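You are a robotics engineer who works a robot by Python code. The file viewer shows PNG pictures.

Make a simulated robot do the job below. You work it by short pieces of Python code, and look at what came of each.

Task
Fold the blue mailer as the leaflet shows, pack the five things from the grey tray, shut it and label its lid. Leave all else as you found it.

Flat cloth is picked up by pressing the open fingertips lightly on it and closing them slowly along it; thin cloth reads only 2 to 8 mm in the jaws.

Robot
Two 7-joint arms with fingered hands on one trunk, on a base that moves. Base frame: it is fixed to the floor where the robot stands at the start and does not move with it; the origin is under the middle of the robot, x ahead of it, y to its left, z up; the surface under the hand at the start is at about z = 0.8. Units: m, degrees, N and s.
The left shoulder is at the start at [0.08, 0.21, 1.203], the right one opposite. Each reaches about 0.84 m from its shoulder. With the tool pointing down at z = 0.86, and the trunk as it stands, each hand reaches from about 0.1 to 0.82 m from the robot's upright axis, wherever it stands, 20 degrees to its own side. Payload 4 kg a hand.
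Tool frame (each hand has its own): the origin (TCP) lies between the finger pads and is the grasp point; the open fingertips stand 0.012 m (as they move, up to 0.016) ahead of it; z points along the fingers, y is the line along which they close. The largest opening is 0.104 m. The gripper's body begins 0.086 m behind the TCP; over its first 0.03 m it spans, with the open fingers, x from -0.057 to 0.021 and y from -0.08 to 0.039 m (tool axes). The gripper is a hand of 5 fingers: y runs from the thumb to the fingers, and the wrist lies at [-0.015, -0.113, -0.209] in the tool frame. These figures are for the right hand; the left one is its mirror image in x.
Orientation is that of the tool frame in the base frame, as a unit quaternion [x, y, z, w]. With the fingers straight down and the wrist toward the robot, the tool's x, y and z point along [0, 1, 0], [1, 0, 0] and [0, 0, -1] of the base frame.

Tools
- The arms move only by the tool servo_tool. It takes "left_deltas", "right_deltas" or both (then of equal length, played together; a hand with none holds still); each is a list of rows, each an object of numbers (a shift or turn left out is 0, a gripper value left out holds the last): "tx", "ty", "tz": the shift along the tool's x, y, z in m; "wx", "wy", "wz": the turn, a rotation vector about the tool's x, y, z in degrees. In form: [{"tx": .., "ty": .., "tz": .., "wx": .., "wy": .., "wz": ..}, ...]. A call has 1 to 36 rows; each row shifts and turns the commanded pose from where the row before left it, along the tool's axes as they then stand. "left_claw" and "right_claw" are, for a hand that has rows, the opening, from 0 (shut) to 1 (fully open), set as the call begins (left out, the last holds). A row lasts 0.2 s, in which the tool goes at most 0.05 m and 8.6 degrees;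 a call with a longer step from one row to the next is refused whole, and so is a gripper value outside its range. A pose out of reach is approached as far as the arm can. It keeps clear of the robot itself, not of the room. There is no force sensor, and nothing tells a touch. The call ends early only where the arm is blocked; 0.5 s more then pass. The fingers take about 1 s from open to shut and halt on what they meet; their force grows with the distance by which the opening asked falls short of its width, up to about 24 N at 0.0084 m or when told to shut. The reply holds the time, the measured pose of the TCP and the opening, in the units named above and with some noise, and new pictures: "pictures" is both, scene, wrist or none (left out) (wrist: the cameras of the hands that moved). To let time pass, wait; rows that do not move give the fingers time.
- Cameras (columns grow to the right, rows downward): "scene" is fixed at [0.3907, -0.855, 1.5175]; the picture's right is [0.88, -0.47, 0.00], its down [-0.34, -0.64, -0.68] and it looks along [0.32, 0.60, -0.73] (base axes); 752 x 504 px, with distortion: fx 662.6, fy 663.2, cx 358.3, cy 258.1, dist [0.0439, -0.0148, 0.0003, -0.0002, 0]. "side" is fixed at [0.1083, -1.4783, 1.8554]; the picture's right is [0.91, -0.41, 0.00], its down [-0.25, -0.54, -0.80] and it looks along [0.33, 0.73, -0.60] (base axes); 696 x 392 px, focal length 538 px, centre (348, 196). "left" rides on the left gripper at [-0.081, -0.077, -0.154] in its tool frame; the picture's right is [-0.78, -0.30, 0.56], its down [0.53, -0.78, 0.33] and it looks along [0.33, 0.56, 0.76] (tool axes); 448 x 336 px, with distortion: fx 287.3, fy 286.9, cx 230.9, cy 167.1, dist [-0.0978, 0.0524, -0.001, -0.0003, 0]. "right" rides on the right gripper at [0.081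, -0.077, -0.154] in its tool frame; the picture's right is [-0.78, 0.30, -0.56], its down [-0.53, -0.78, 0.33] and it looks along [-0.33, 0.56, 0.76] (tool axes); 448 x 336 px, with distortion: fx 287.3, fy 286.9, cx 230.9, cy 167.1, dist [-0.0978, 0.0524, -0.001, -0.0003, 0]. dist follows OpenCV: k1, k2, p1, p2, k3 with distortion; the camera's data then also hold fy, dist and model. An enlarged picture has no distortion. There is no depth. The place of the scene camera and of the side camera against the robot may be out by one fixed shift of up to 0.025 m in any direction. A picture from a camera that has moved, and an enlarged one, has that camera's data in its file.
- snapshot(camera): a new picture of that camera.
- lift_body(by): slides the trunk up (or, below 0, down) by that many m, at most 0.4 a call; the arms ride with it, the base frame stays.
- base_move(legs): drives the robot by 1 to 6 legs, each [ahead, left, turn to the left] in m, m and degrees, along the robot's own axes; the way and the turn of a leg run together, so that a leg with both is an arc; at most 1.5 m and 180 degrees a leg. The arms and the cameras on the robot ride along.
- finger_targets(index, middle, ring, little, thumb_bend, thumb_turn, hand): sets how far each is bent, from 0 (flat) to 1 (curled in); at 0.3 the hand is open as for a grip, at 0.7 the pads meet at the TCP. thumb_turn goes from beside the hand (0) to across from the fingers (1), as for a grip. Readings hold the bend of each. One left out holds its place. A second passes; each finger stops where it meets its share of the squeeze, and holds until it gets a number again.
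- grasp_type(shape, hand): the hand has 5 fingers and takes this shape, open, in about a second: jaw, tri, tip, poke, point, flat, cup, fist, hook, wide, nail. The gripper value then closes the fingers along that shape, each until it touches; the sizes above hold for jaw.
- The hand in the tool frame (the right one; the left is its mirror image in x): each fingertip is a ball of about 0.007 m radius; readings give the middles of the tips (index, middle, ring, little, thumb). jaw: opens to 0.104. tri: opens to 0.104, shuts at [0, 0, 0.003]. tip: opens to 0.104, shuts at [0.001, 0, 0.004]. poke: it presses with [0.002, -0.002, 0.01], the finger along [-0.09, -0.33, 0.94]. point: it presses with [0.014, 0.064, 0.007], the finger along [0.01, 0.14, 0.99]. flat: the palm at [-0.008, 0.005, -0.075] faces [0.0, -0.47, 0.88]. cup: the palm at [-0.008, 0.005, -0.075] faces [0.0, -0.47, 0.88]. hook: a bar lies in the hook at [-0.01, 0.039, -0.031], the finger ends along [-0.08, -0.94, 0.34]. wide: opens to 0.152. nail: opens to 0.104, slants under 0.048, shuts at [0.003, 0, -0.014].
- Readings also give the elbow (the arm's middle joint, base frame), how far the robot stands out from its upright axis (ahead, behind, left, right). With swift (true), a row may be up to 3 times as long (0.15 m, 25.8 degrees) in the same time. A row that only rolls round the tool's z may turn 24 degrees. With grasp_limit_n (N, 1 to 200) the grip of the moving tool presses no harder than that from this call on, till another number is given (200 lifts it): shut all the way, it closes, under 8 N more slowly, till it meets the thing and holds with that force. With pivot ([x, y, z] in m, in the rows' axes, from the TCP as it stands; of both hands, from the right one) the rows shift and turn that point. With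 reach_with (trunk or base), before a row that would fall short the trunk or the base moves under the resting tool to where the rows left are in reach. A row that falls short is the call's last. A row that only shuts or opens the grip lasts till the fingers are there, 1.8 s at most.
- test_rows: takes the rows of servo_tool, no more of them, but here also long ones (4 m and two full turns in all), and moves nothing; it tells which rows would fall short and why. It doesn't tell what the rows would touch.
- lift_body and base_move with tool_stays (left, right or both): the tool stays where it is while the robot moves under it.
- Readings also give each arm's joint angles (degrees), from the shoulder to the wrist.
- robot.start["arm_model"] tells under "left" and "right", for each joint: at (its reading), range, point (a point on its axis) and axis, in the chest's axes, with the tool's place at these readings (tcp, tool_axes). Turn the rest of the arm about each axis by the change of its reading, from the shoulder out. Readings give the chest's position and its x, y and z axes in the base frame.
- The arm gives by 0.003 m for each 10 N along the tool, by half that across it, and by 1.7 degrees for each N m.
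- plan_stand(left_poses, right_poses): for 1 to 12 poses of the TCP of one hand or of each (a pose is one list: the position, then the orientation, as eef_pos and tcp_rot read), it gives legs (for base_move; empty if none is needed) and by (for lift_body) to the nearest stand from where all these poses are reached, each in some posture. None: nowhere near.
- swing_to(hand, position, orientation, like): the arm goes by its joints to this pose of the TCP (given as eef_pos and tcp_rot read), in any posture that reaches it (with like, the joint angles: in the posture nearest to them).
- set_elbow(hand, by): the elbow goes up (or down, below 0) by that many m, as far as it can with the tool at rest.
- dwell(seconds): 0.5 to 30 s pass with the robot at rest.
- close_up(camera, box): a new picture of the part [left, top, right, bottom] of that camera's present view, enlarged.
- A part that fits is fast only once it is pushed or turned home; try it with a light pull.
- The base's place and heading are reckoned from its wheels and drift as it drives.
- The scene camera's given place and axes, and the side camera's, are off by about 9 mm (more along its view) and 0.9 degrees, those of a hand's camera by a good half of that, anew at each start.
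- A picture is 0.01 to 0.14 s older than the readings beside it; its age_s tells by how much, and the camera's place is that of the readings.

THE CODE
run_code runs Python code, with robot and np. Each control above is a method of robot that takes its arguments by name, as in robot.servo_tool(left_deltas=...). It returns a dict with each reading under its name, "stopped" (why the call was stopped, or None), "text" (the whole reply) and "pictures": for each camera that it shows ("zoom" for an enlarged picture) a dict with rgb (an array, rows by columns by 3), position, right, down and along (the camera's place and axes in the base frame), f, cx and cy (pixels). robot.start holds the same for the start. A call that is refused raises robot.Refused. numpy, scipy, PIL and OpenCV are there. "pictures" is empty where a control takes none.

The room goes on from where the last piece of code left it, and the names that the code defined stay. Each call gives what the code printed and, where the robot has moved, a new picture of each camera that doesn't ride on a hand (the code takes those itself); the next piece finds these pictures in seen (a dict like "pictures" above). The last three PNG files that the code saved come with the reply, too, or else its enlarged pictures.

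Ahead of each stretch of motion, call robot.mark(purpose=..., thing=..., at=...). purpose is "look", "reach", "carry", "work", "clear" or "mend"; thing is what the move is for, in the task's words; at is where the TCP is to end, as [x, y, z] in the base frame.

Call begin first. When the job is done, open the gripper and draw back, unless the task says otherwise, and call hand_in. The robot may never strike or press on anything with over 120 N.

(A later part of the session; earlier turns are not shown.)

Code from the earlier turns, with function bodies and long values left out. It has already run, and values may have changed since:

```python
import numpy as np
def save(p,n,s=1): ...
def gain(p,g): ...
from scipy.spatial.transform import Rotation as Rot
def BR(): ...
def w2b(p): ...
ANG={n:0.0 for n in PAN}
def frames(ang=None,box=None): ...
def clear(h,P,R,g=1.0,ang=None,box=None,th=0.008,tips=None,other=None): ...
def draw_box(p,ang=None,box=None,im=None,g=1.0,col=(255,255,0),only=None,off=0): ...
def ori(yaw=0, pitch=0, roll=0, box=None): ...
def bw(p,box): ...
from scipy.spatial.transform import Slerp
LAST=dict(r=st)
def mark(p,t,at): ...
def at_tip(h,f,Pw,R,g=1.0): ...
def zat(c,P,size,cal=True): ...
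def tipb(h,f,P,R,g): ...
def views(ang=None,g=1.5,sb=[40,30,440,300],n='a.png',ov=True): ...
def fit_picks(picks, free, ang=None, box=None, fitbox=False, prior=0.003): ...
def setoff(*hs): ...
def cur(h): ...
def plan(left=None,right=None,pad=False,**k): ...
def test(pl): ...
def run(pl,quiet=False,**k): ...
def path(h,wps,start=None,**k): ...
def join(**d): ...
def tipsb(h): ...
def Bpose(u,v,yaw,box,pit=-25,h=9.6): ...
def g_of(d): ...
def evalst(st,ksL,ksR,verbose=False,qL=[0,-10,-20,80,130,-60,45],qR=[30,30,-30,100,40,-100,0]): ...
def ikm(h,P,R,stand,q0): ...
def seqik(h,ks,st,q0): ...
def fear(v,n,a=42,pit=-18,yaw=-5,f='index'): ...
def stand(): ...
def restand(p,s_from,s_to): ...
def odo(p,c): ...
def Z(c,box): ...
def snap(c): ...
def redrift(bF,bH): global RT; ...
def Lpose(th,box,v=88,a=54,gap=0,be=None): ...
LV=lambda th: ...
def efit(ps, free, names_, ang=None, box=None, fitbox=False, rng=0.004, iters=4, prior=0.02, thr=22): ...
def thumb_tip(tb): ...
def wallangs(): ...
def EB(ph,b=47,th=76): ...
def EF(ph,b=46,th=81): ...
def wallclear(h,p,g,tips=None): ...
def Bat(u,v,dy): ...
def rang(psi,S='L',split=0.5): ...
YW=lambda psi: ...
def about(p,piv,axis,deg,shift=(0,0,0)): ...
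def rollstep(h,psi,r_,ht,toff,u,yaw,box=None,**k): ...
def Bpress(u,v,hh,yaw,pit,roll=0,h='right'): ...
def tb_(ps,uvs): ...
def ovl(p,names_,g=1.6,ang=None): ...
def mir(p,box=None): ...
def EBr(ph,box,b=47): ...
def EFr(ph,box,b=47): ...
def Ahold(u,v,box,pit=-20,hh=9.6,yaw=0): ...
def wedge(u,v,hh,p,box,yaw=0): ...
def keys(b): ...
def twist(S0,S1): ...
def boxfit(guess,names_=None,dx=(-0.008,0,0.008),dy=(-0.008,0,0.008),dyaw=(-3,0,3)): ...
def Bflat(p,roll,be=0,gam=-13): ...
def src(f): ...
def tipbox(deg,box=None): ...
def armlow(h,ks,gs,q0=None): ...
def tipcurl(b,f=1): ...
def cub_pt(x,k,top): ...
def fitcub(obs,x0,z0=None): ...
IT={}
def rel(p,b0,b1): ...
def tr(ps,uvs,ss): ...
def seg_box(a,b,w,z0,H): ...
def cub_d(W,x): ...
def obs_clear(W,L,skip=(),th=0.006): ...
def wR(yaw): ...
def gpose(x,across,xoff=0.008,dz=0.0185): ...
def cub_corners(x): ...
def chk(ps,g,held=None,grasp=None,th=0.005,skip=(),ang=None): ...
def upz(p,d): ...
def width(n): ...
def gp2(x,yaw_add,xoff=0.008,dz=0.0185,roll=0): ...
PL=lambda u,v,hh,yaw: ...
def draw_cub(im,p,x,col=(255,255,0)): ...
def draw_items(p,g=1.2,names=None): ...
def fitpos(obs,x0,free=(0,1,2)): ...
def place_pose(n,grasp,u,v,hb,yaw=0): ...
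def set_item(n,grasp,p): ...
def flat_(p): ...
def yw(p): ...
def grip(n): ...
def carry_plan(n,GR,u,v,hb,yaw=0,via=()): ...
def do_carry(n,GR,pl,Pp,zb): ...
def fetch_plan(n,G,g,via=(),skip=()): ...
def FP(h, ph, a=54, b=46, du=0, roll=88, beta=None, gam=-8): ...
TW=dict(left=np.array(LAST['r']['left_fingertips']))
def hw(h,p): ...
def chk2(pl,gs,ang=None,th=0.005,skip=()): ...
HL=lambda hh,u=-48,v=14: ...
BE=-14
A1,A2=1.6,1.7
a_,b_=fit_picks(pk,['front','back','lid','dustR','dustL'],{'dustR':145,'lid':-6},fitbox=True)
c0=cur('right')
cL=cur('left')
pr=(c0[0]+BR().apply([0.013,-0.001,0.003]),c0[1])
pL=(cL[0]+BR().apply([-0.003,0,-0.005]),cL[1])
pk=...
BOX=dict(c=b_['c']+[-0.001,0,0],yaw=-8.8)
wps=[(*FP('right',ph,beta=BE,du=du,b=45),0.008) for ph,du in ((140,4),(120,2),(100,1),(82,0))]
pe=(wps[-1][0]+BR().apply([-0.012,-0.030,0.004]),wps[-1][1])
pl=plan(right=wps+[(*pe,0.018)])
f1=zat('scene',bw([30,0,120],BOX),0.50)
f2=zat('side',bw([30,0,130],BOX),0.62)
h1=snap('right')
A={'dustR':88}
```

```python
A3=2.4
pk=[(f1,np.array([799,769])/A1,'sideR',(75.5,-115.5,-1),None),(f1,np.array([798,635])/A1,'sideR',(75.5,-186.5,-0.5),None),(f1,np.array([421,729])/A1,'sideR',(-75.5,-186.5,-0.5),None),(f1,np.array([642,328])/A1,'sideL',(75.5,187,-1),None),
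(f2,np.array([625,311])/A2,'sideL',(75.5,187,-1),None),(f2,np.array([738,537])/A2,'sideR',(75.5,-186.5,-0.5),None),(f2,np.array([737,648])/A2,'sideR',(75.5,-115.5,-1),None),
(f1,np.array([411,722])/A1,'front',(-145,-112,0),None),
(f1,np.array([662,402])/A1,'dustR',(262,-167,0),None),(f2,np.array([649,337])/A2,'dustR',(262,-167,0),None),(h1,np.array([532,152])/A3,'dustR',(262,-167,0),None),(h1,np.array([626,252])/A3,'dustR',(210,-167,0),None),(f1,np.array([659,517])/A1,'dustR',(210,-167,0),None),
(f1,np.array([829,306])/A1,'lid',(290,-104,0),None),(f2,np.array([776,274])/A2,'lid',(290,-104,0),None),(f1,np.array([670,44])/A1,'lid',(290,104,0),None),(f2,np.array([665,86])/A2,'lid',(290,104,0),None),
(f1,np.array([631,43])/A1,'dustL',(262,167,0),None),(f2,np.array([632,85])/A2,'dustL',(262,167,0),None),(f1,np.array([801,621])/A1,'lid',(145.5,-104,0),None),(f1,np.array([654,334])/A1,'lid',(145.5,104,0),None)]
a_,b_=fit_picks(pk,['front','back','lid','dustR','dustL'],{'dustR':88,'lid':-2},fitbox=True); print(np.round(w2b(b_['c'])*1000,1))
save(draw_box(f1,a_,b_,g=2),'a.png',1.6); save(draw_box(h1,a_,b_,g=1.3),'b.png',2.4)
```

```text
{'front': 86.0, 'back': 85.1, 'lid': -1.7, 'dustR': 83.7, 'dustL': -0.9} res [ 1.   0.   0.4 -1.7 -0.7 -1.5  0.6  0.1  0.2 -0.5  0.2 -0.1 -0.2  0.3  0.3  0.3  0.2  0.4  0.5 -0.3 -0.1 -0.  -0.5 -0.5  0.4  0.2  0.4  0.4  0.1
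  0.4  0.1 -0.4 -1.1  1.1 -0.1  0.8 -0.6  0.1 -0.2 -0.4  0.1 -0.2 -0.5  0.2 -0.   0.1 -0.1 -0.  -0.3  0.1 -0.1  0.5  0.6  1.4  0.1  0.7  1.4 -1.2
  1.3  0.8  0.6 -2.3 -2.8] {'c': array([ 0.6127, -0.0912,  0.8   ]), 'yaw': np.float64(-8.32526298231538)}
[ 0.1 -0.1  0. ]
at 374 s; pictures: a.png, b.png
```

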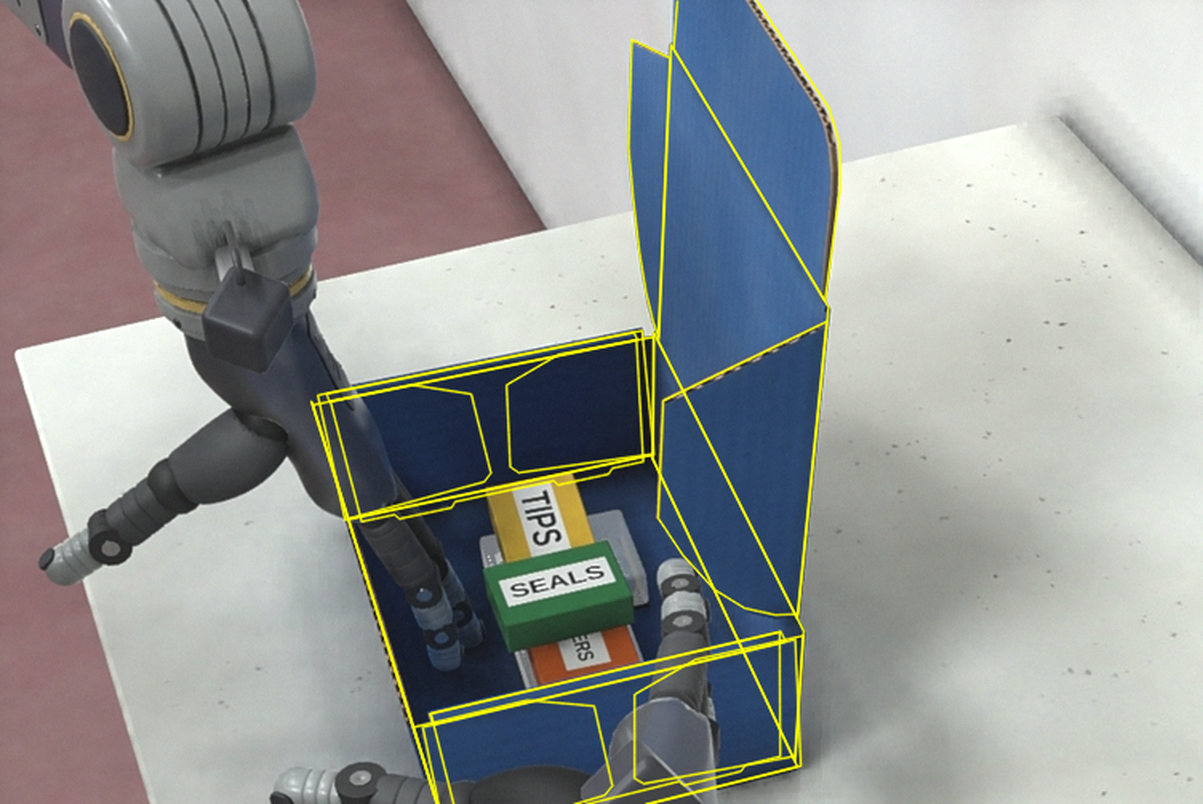

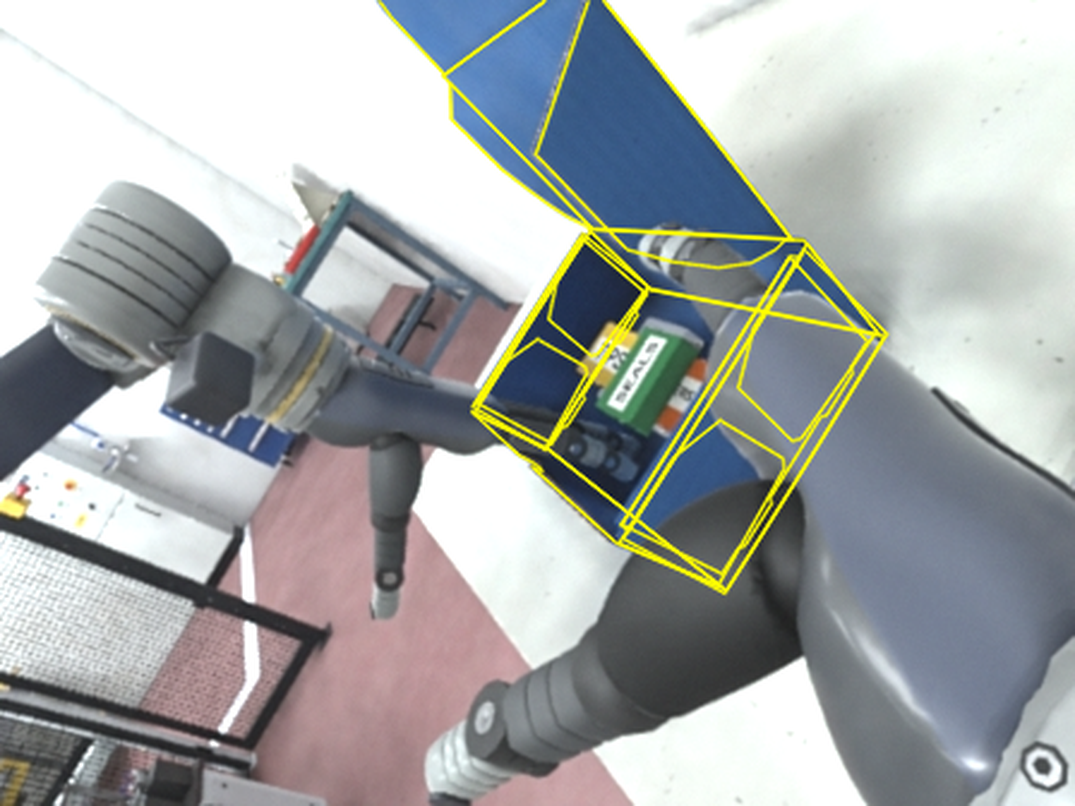

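```python
OLD=dict(c=np.array([0.6062,-0.0914,0.8]),yaw=-10.38)
def move_items(b0,b1):
    D=Rot.from_euler('z',b1['yaw']-b0['yaw'],degrees=True)
    for n,x in IT.items():
        c=b1['c']+D.apply(np.array([x[0],x[1],0.8])-b0['c']); x[:2]=c[:2]; x[2]+=b1['yaw']-b0['yaw']
BOX=dict(c=b_['c'].copy(),yaw=-8.7); move_items(OLD,BOX); ANG.update(front=86,back=85.1,lid=-1.7,dustR=83.7,dustL=-1)
TW['right']=np.array(LAST['r']['right_fingertips']); TW['left']=TW['right']*[-1,1,1]
BL=-22
q0=FP('left',-16,beta=BL,du=15,b=47); qv=(q0[0]+BR().apply([-0.014,0.038,0]),q0[1])
cL=cur('left'); sl=Slerp([0,1],Rot.concatenate([cL[1],q0[1]])); print('turn L',np.degrees((cL[1].inv()*q0[1]).magnitude()))
def ltip(p,R): return (at_tip('left','middle',bw(p,BOX),R,'flat'),R)
Lw=[(*upz(cL,0.03),0.015),(*ltip([-54,22,104],sl(0.06)),0.035),(*ltip([-35,125,122],sl(0.45)),0.042),(*ltip([25,190,128],sl(0.82)),0.042),(*qv,0.03),(*q0,0.016)]
Lp=path('left',Lw,rstep=8.2)
HR=lambda hh,u=-48,v=-8:Bpose(u,v,0,BOX,-45,hh)
cR=cur('right'); sr=Slerp([0,1],Rot.concatenate([cR[1],HR(90)[1]])); print('turn R',np.degrees((cR[1].inv()*HR(90)[1]).magnitude()))
def rtip(p,R): return (at_tip('right','middle',bw(p,BOX),R,'flat'),R)
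Rw=[(*rtip([-25,-148,132],sr(0.3)),0.03),(*rtip([-50,-85,122],sr(0.72)),0.035),(*HR(100),0.035),(*HR(24),0.025),(*HR(10),0.008),(*HR(-3),0.005)]
Rp=path('right',Rw,rstep=8.2)
pl=join(left=Lp,right=Rp); print(len(Lp),len(Rp)); chk2(pl,dict(left='wide',right='wide'),th=0.006); test(pl)
armlow('left',[qv,q0,FP('left',90,beta=BL,du=8),FP('left',156,beta=BL,du=18)],['flat']*4,q0=[50,50,-70,60,130,-90,0])
for ph,du,l in ((90,8,-2),(130,12,-5),(156,18,-6.6)): print(ph,clear('left',*FP('left',ph,a=57,beta=BL,du=du,b=47),'wide',{'dustL':ph,'lid':l},None,0.006,tips=TW['left'],other=hw('right',HR(0))))
```

```text
turn L 83.24964949642882
turn R 82.32997840576277
18 18
  0 L ['base:middle -5', 'front:little -3', 'TABLE:middle -3'] R []
  1 L ['front:index 3'] R []
  14 L [] R ['base:middle 2', 'TABLE:middle 5']
  15 L [] R ['base:middle -4', 'front:little 6', 'TABLE:middle -1']
  16 L [] R ['base:middle -8', 'front:little 4', 'TABLE:middle -6']
  17 L ['dustL:index 2'] R ['base:middle -7', 'front:little 3', 'TABLE:middle -10']
test: 18 rows; every row is in reach
[  51.   57.  -61.   35.  128. -100.  -13.] 0.0 low wrist [ 27. 402. 163.] 107 w [ 24. 402. 166.] elb [-262.  327.  217.]
[ 48.  54. -58.  39. 125. -96. -10.] 0.0 low wrist [ 38. 363. 163.] 107 w [ 36. 363. 166.] elb [-258.  312.  204.]
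[ 66.  43. -68.  67. 121. -90.  -2.] 0.0 low wrist [-38. 335. 163.] 107 w [-41. 335. 166.] elb [-341.  319.  165.]
[ 57.  42. -63.  66. 118. -84.  -0.] 0.0 low wrist [-12. 285. 163.] 107 w [-15. 286. 166.] elb [-316.  298.  158.]
90 ['dustL:middle 1']
130 ['dustL:middle_nail -2']
156 ['dustL:middle -6']
at 374 s; pictures: scene, side
```

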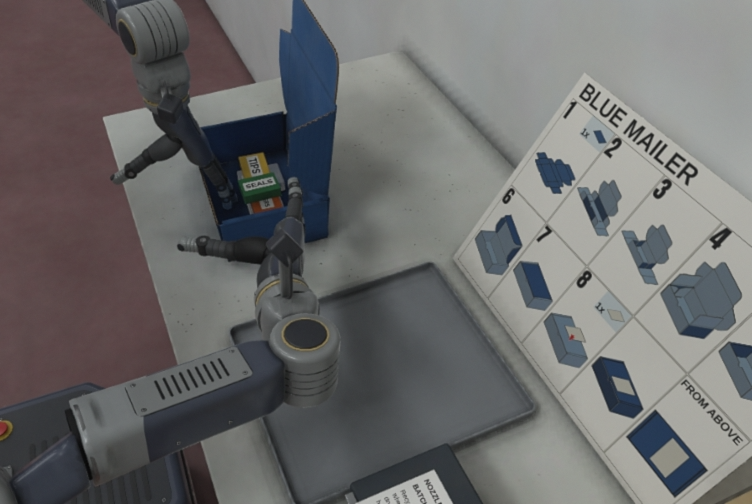

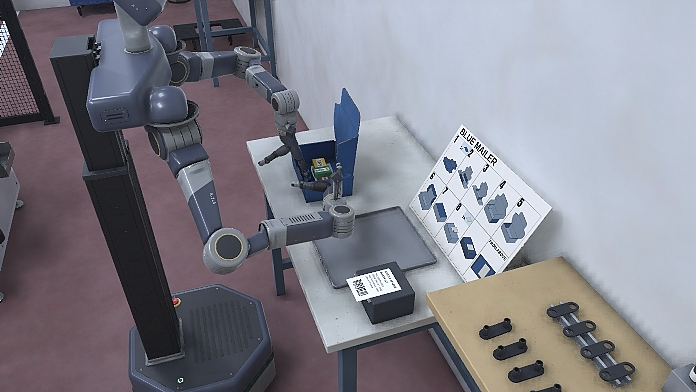

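```python
q0=FP('left',-16,beta=BL,du=19,b=47); qv=(q0[0]+BR().apply([-0.016,0.038,0]),q0[1])
Lw=[(cL[0]+BR().apply([0.007,0,0.014]),cL[1],0.01),(cL[0]+BR().apply([0.010,0,0.04]),cL[1],0.025),(*ltip([-50,22,104],sl(0.06)),0.035),(*ltip([-35,125,122],sl(0.45)),0.042),(*ltip([25,190,128],sl(0.82)),0.042),(*qv,0.03),(*q0,0.016)]
Lp=path('left',Lw,rstep=8.2); Rp=[cR]*2+path('right',Rw,rstep=8.2)
pl=join(left=Lp,right=Rp); chk2(pl,dict(left='wide',right='wide'),th=0.005)
if test(pl):
    mark('reach','left dust flap of the blue mailer',q0[0]); r=run(pl); print(tipsb('left'),tipsb('right')); setoff('left')
    b,a,c=views(sb=[120,0,480,241])
```

```text
0 L ['base:middle -8', 'front:little 0', 'TABLE:middle -7'] R []
  16 L [] R ['base:middle 2', 'TABLE:middle 5']
  17 L [] R ['base:middle -4', 'TABLE:middle -1']
  18 L [] R ['base:middle -8', 'front:little 4', 'TABLE:middle -6']
  19 L [] R ['base:middle -7', 'front:little 3', 'TABLE:middle -10']
test: 20 rows; every row is in reach
left P [0.6536 0.0825 0.944 ] err [-2.3  2.  -0.3] [-0.2 -0.1  0.1] off [ 1.4  0.5 -0.1] open 0.147 bend [0.0, 0.0, 0.0, 0.0, 0.27, 0.97] q [ 48.  55. -59.  37. 126. -96. -12.]
right P [ 0.4824 -0.0658  0.8649] err [3.6 2.4 6.6] [-1.1 -3.3 -0.3] off [-1.6 -0.4  1.5] open 0.148 bend [0.0, 0.0, 0.0, 0.0, 0.27, 0.98] q [   0.   94. -114.   81.  103.  -68.   79.]
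t 379.2 stopped None
[[111. 155. 148.]
 [116. 149. 125.]
 [110. 160. 106.]
 [ 97. 184.  87.]
 [-43. 205. 155.]] [[ -45.   16.   20.]
 [ -43.   -6.    9.]
 [ -44.  -29.   19.]
 [ -49.  -49.   42.]
 [-180.   11.  108.]]
at 379 s; pictures: scene, side, a.png
```

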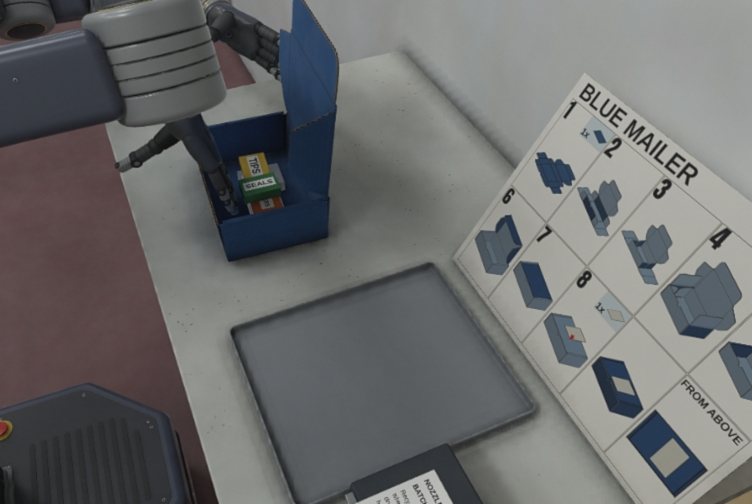

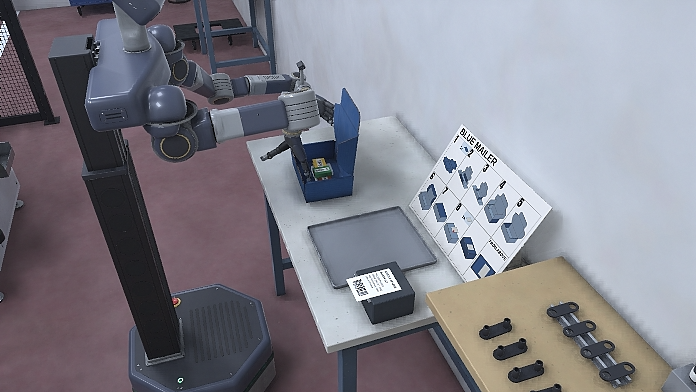

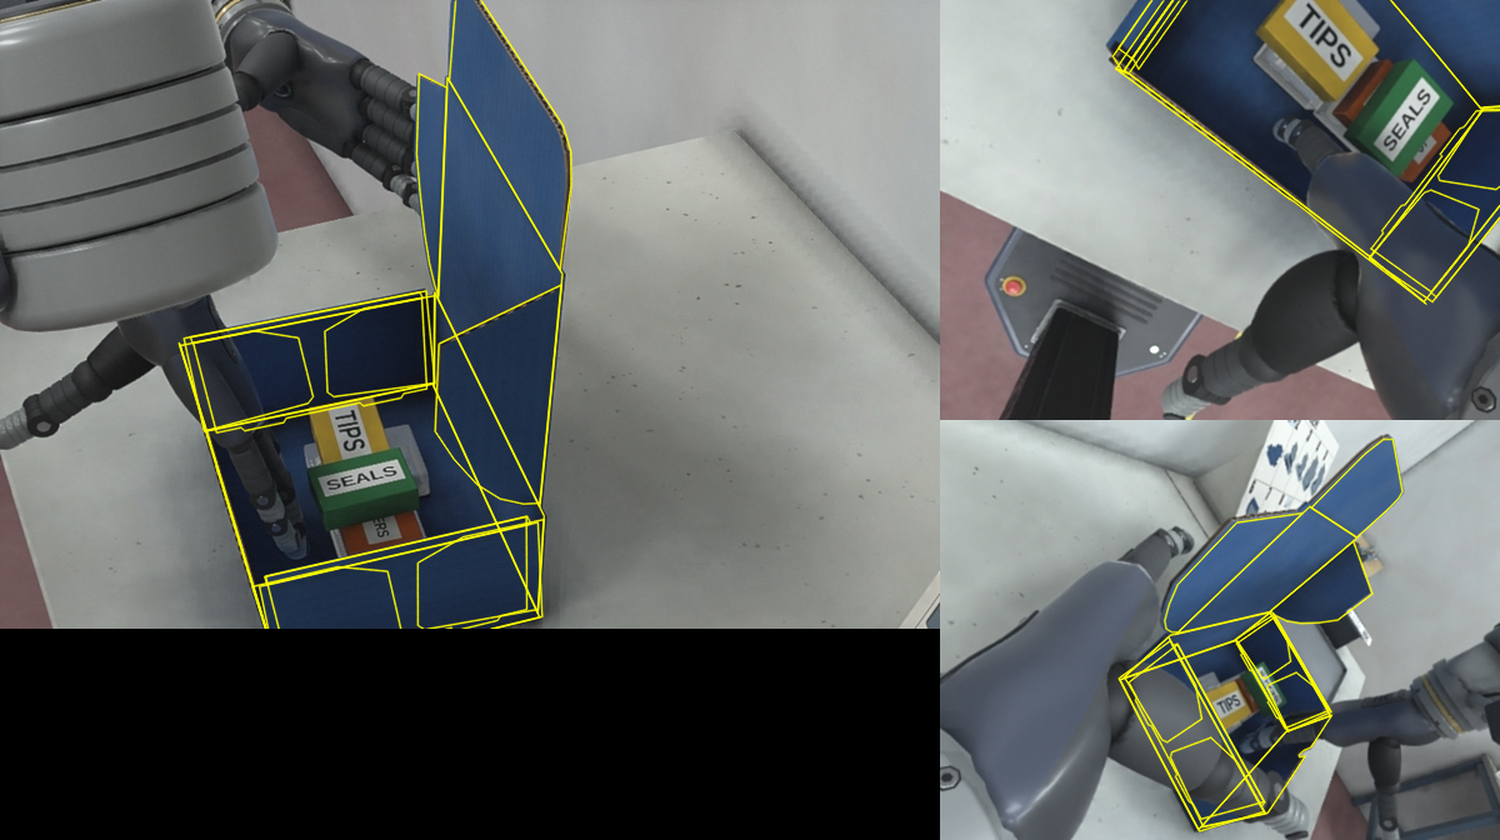

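```python
wps=[(*FP('left',ph,a=a_0,beta=BL,du=du,b=47),0.011) for ph,du,a_0 in ((5,6,54),(25,-4,54),(45,-8,54),(62,-6,54),(80,-2,55),(100,3,56),(120,8,57),(140,13,58),(156,17,58))]
pl=plan(left=wps)
if test(pl):
    mark('work','left dust flap of the blue mailer',wps[-1][0]); r=run(pl); print(tipsb('left'),tipsb('right'))
    f1=zat('scene',bw([30,0,120],BOX),0.50); f2=zat('side',bw([30,0,130],BOX),0.62); h1=snap('left'); A={'dustL':156,'lid':-6.6}
    save(draw_box(f1,A,g=2,only=['dustL','lid','sideR']),'a.png',1.6); save(gain(f2,1.5),'b.png',1.7); save(draw_box(h1,A,g=1.3,only=['dustL','lid','sideL']),'c.png',2.4)
```

```text
test: 16 rows; every row is in reach
left P [0.5928 0.0037 0.9495] err [-1.1 -3.1  1.2] [ 0.3 -0.   0.2] off [-1.   2.5 -0.4] open 0.1471 bend [0.0, 0.02, 0.0, 0.0, 0.27, 0.97] q [ 59.  43. -67.  68. 120. -82.   0.]
right P [ 0.4822 -0.0657  0.865 ] err [3.4 2.5 6.7] [-0.9 -3.4 -0.1] off [-1.6 -0.4  1.5] open 0.148 bend [0.0, 0.01, 0.0, 0.0, 0.27, 0.98] q [   0.   94. -114.   81.  103.  -68.   78.]
t 382.9 stopped None
[[ 63.  67. 155.]
 [ 67.  61. 138.]
 [ 62.  73. 111.]
 [ 48.  98.  92.]
 [-91. 118. 161.]] [[ -45.   16.   20.]
 [ -40.   -5.   10.]
 [ -44.  -28.   19.]
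 [ -49.  -49.   42.]
 [-180.   10.  108.]]
at 385 s; pictures: scene, side, a.png, b.png, c.png
```

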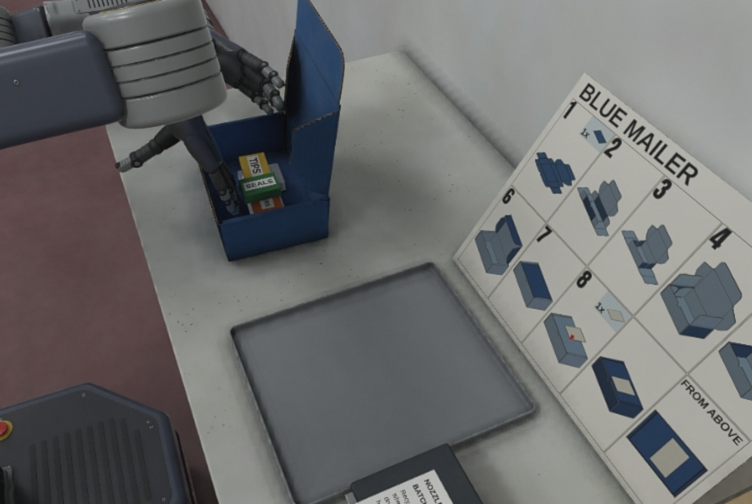

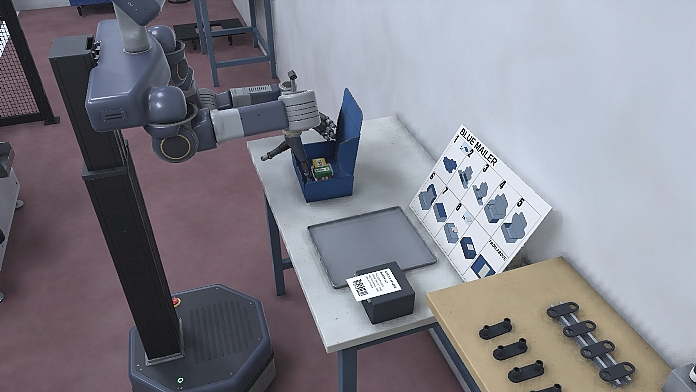

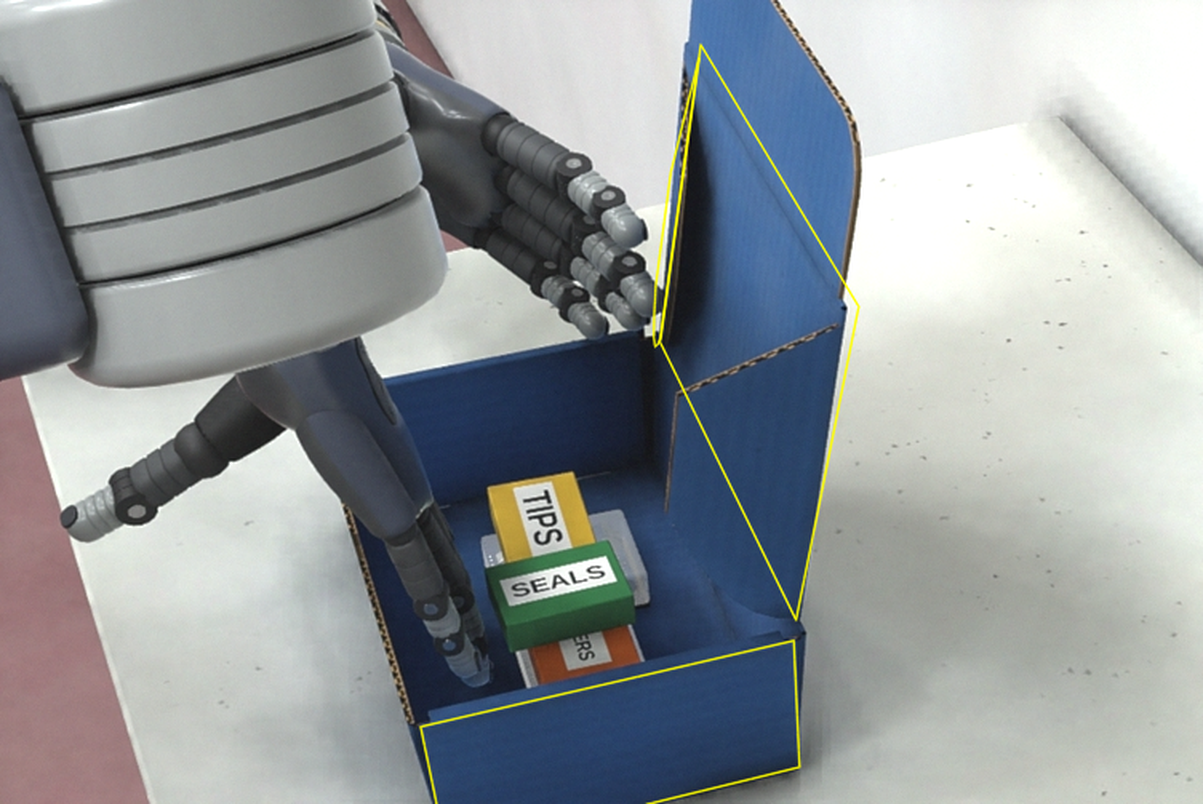

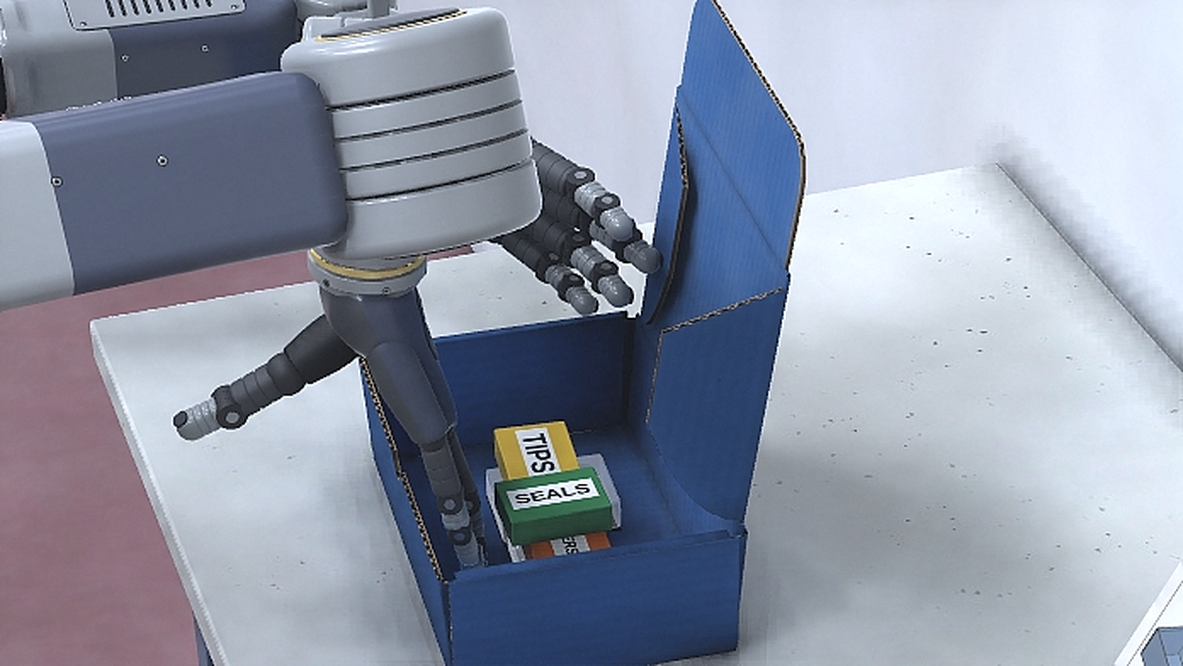

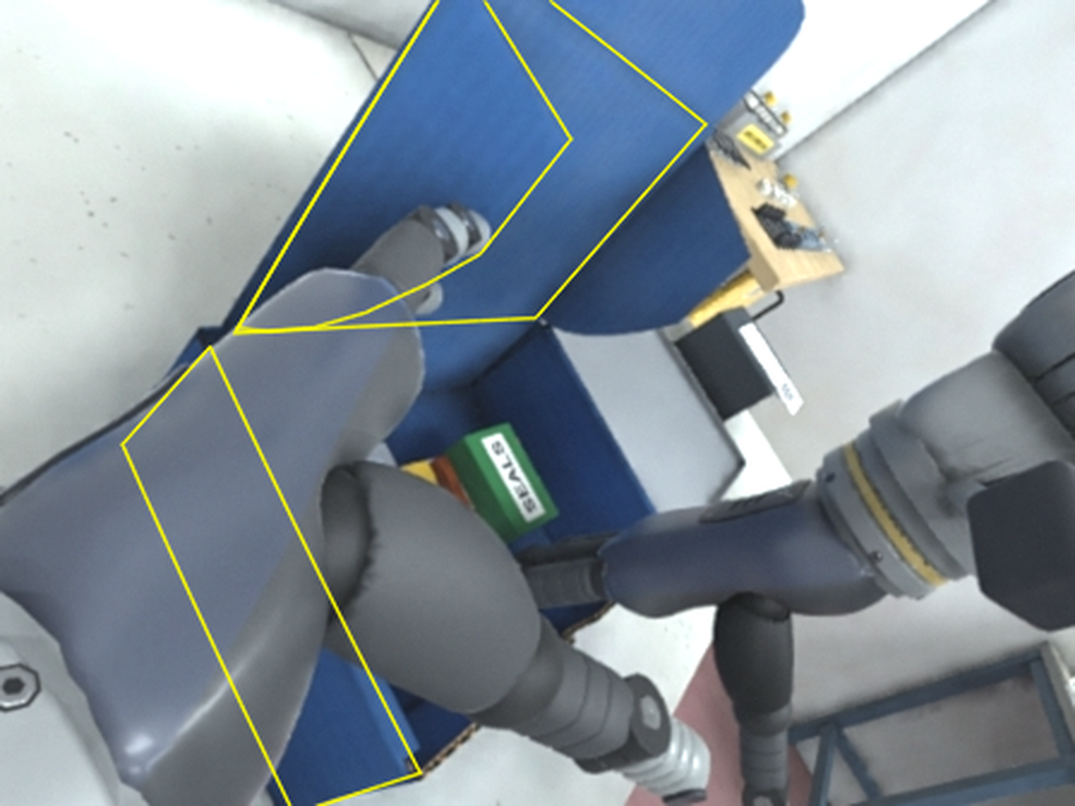

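```python
pk=[(f1,np.array([846,304])/A1,'lid',(290,-104,0),None),(f2,np.array([790,273])/A2,'lid',(290,-104,0),None),(f1,np.array([686,43])/A1,'lid',(290,104,0),None),(f2,np.array([678,85])/A2,'lid',(290,104,0),None),
(f2,np.array([687,187])/A2,'dustL',(262,167,0),None),(f1,np.array([680,167])/A1,'dustL',(262,167,0),None),(f1,np.array([679,393])/A1,'dustR',(262,-167,0),None),(f2,np.array([662,332])/A2,'dustR',(262,-167,0),None),
(f1,np.array([801,621])/A1,'lid',(145.5,-104,0),None),(f1,np.array([810,57])/A1,'tuck',(355,-80,0),(355,80,0)),(f2,np.array([757,62])/A2,'tuck',(355,-80,0),(355,80,0))]
a_,_=fit_picks(pk,['back','lid','dustR','dustL','tuck'],{'dustL':158,'lid':-4})
ANG.update({k:a_[k] for k in ('back','lid','dustR','dustL','tuck')})
F=frames(); E=w2b(F['tuck'][0]@[0.355,0,0]+F['tuck'][1])*1000; C=w2b(F['lid'][0]@[0.29,0,0]+F['lid'][1])*1000; print('E',E.round(),'C',C.round())
def chain2(lam,tau,be=86):
    H=np.array([74+71.5*np.cos(np.radians(be)),1.1+71.5*np.sin(np.radians(be))]); l,s=np.radians(lam),np.radians(lam+tau)
    C=H+144.5*np.array([-np.sin(l),np.cos(l)]); return H,C,np.array([-np.sin(s),np.cos(s)]),np.array([np.cos(s),np.sin(s)])
def lang(lam,tau,be=86): return {'back':be,'lid':lam+90-be,'tuck':tau}
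def TP(lam,tau,r=38,pit=8,v=-22,be=86,over=0,yaw=0):
    H,C,d,n=chain2(lam,tau,be); sl_=np.radians(41-pit); fd=np.array([np.cos(sl_),-np.sin(sl_)]); fn=np.array([np.sin(sl_),np.cos(sl_)])
    if lam+tau<90-(41-pit): T=C+65*d+(65-r)*fd+(9.5-over)*fn
    else: T=C+r*d+(8.6-over)*n
    R=ori(yaw,pit,0,BOX); return at_tip('right','middle',bw([T[0],v,T[1]],BOX),R,'flat'),R
LS=FP('left',156,a=92,beta=BL,du=18,b=47)
print('left support tips',[tipb('left',f,*LS,'flat').tolist() for f in ('index','middle','ring')])
for lam,tau in ((-8,0),(0,10),(4,30),(4,55),(2,90),(0,120)):
    k=TP(lam,tau); A={**lang(lam,tau),'dustL':172}
    print(lam,tau,tipb('right','middle',*k,'flat'),clear('right',*k,'wide',A,None,0.006,tips=TW['right'],other=hw('left',LS)),clear('left',*LS,'wide',A,None,0.006,tips=TW['left']))
armlow('right',[TP(-8,0),TP(4,55),TP(0,120),TP(68,106,r=28)],['flat']*4)
```

```text
{'back': 83.4, 'lid': -2.2, 'dustR': 83.8, 'dustL': 167.5, 'tuck': -0.5} res [-0.2 -0.4 -0.7 -0.9  0.  -0.6  1.2 -0.7 -0.3  0.5 -0.6 -0.7 -4.8  2.4  0.5  3.6 -3.9 -4.  -0.3 -0.1 -0.3 -0.2  0.1  0.1  0.1  0.5  0.6 -1.7  1.7] 
E [115.   0. 279.] C [104.   0. 215.]
left support tips [[60.0, 68.0, 187.0], [70.0, 65.0, 164.0], [64.0, 76.0, 144.0]]
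-8 0 [136. -22. 273.] ['tuck:index -2'] ['dustL:middle_nail 3']
0 10 [ 96. -22. 274.] ['tuck:index -3'] ['lid:middle_nail -2', 'dustL:middle -6']
4 30 [ 60. -22. 264.] ['tuck:index -3'] ['lid:middle -7', 'dustL:middle -8']
4 55 [ 41. -22. 244.] ['tuck:index -3'] ['lid:middle -7', 'dustL:middle -8']
2 90 [ 36. -22. 224.] ['tuck:middle 1'] ['lid:middle -3', 'dustL:middle -8']
0 120 [ 42. -22. 205.] ['tuck:middle 1'] ['lid:middle_nail -2', 'tuck:index -3', 'dustL:middle -6']
[  9.  99. -89.  92.  55. -87.  86.] 0.0 low wrist [-37. -73. 359.] 323 w [-112.  -67.  434.] elb [-142. -366.  436.]
[  6. 102. -95. 108.  56. -94. 105.] 0.0 low wrist [-132.  -66.  330.] 294 w [-207.  -60.  405.] elb [-141. -350.  450.]
[   5.   98. -101.  108.   51.  -91.  109.] 0.0 low wrist [-131.  -66.  292.] 256 w [-206.  -60.  366.] elb [-137. -345.  433.]
[ -12.   87. -119.  114.   43.  -98.  137.] 0.0 low wrist [-239.  -58.  186.] 150 w [-314.  -52.  261.] elb [-130. -256.  382.]
at 385 s; pictures: none, as the robot has not moved
```

```python
YW=14
def TPy(lam,tau,**k): return TP(lam,tau,yaw=YW,v=-14,**k)
k0=TPy(-8.8,0,be=83.4,over=-9)
cR=cur('right'); sr=Slerp([0,1],Rot.concatenate([cR[1],k0[1]]))
Rw=[(cR[0]+BR().apply([0.002,0,0.016]),cR[1],0.01),(*rtip([-45,-10,100],sr(0.08)),0.035),(*rtip([0,-16,225],sr(0.62)),0.042),(*rtip([78,-16,304],sr(1)),0.04),(*rtip([132,-14,300],sr(1)),0.03),(*k0,0.012)]
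Rp=path('right',Rw,rstep=8.2)
LS=FP('left',156,a=93,beta=BL,du=18,b=47); cL=cur('left')
Lp=[cL]*2+path('left',[(cL[0]+BR().apply([-0.003,0,0.006]),cL[1],0.008),(*LS,0.009)])
pl=join(left=Lp,right=Rp); print(len(Lp),len(Rp),tipb('right','middle',*k0,'flat')); chk2(pl,dict(left='wide',right='wide'),th=0.006); test(pl)
```

```text
7 14 [147. -14. 280.]
  0 L ['dustL:middle_nail 0'] R ['base:middle -5', 'TABLE:middle -3']
  1 L ['dustL:middle_nail 0'] R []
  2 L ['dustL:middle_nail 4'] R []
  3 L ['dustL:middle_nail 5'] R []
  4 L ['dustL:middle_nail 6'] R []
  6 L ['dustL:middle_nail 4'] R []
  13 L ['dustL:middle_nail 4'] R ['tuck:index 5']
test: 14 rows; every row is in reach
at 385 s; pictures: scene, side
```

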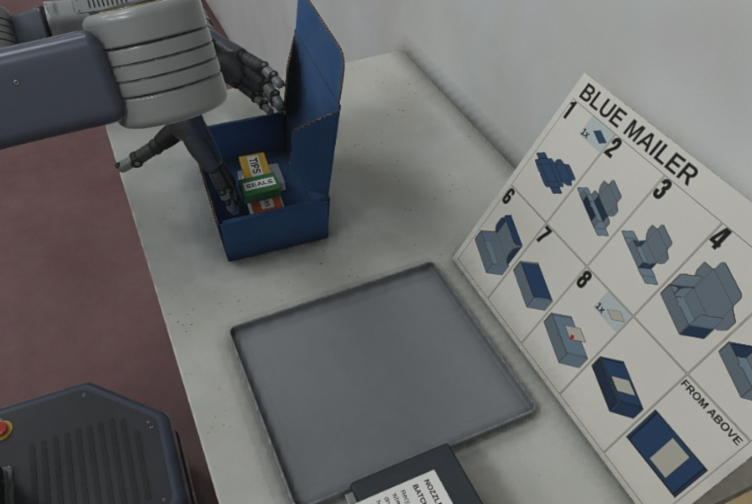

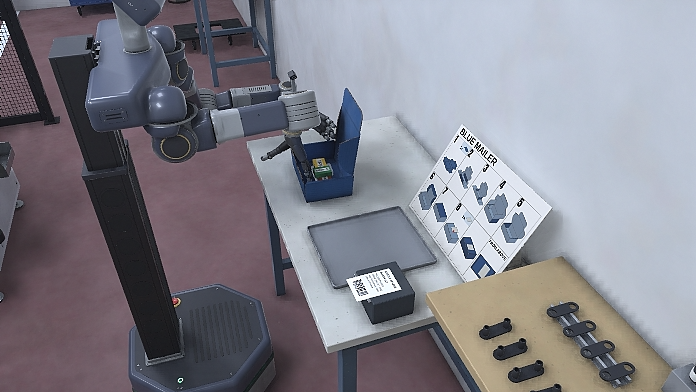

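```python
pl=join(left=Lp[2:],right=[cR]*3+Rp)
mark('reach','tuck flap of the blue mailer',k0[0]); r=run(pl); print(tipsb('left'),tipsb('right')); setoff('right')
f2=zat('side',bw([30,0,170],BOX),0.62); h1=snap('left'); h2=snap('right')
save(draw_box(f2,g=1.5,only=['tuck','lid','sideR']),'a.png',1.6); save(draw_box(h1,g=1.2,only=['tuck','lid']),'b.png',2); save(draw_box(h2,g=1.2,only=['tuck','lid']),'c.png',2)
```

```text
left P [0.5959 0.0054 0.9822] err [ 1.  -1.2 -1.1] [0.2 0.1 0.3] off [-1.   2.5 -0.4] open 0.1471 bend [0.0, 0.0, 0.0, 0.0, 0.27, 0.97] q [ 60.  46. -66.  73. 122. -81.   6.]
right P [ 0.6568 -0.126   1.0447] err [ 3.3  0.2 -2. ] [ 0.1 -0.4 -0.2] off [-1.6 -0.4  1.5] open 0.1471 bend [0.01, 0.0, 0.0, 0.0, 0.27, 0.98] q [ 18. 102. -90.  95.  59. -72.  72.]
t 389.6 stopped None
[[ 66.  70. 188.]
 [ 74.  67. 155.]
 [ 65.  75. 143.]
 [ 51. 100. 125.]
 [-88. 120. 193.]] [[134.   6. 283.]
 [151. -14. 280.]
 [146. -38. 283.]
 [131. -63. 294.]
 [-14. -38. 236.]]
at 390 s; pictures: scene, side, a.png, b.png, c.png
```

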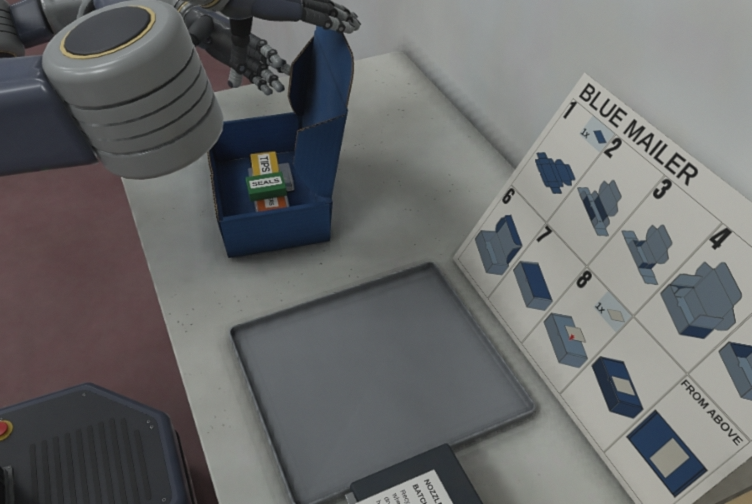

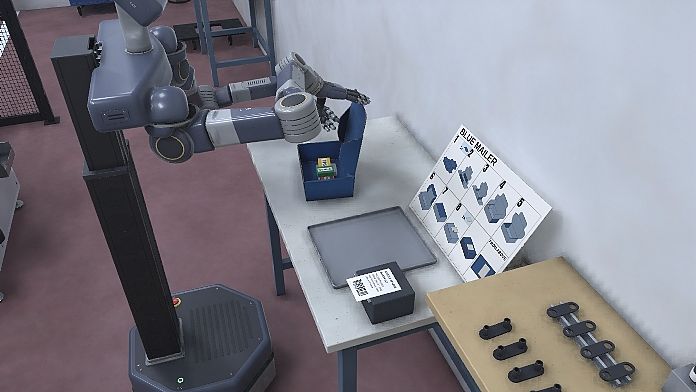

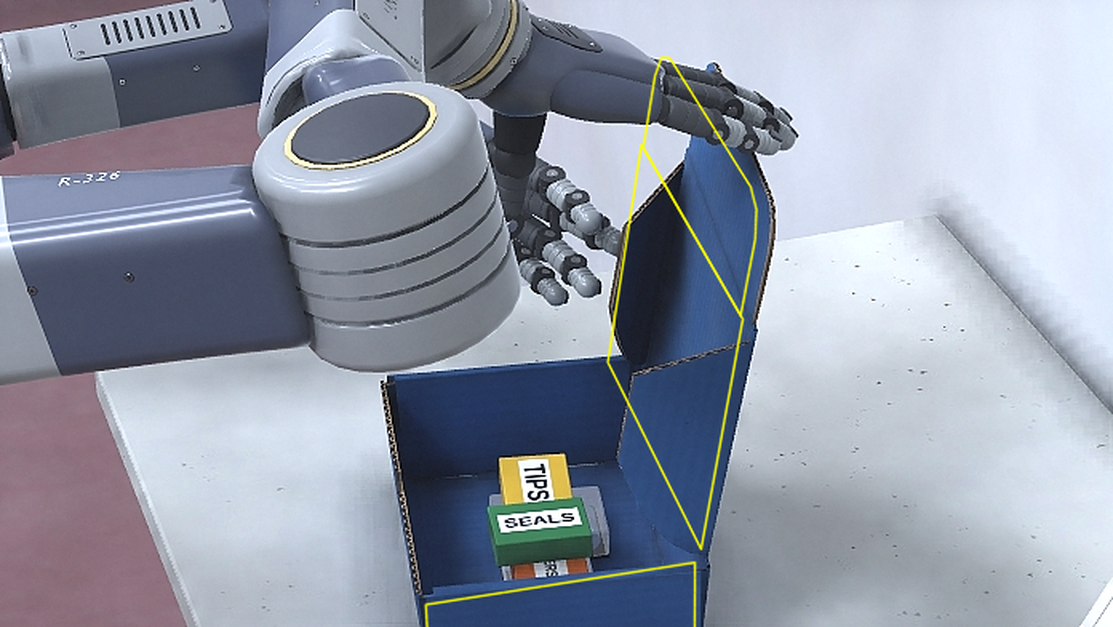

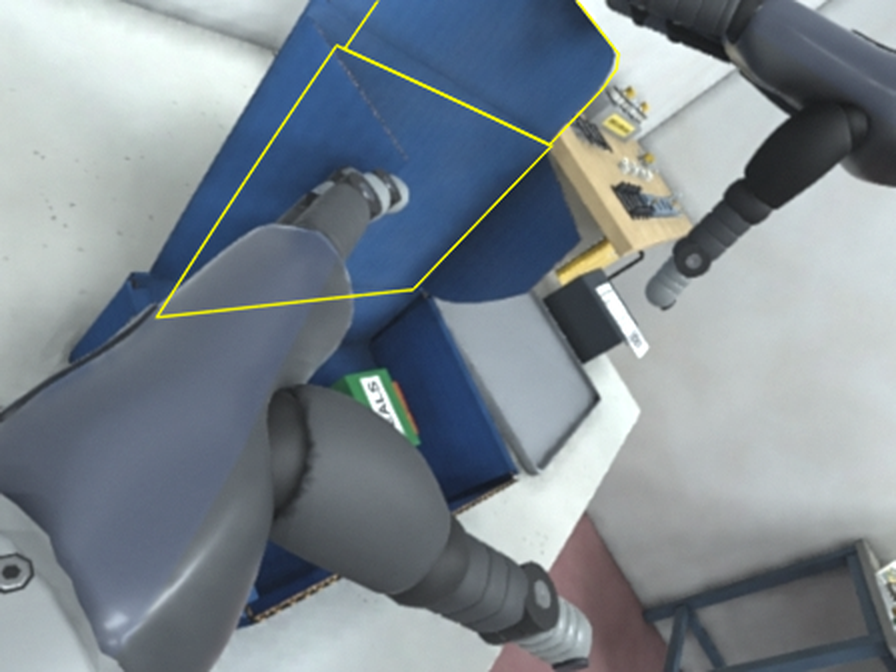

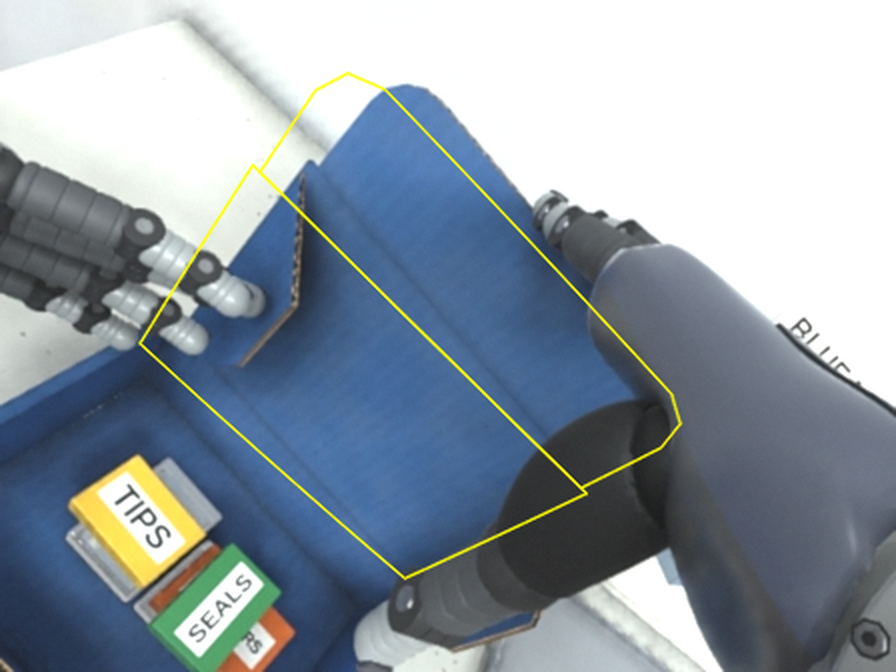

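```python
f1=zat('scene',bw([20,0,110],BOX),0.50); f2=zat('side',bw([30,0,130],BOX),0.62)
save(gain(f1,2),'a.png',1.6); save(gain(f2,1.5),'b.png',1.7)
```

```text
at 390 s; pictures: a.png, b.png
```

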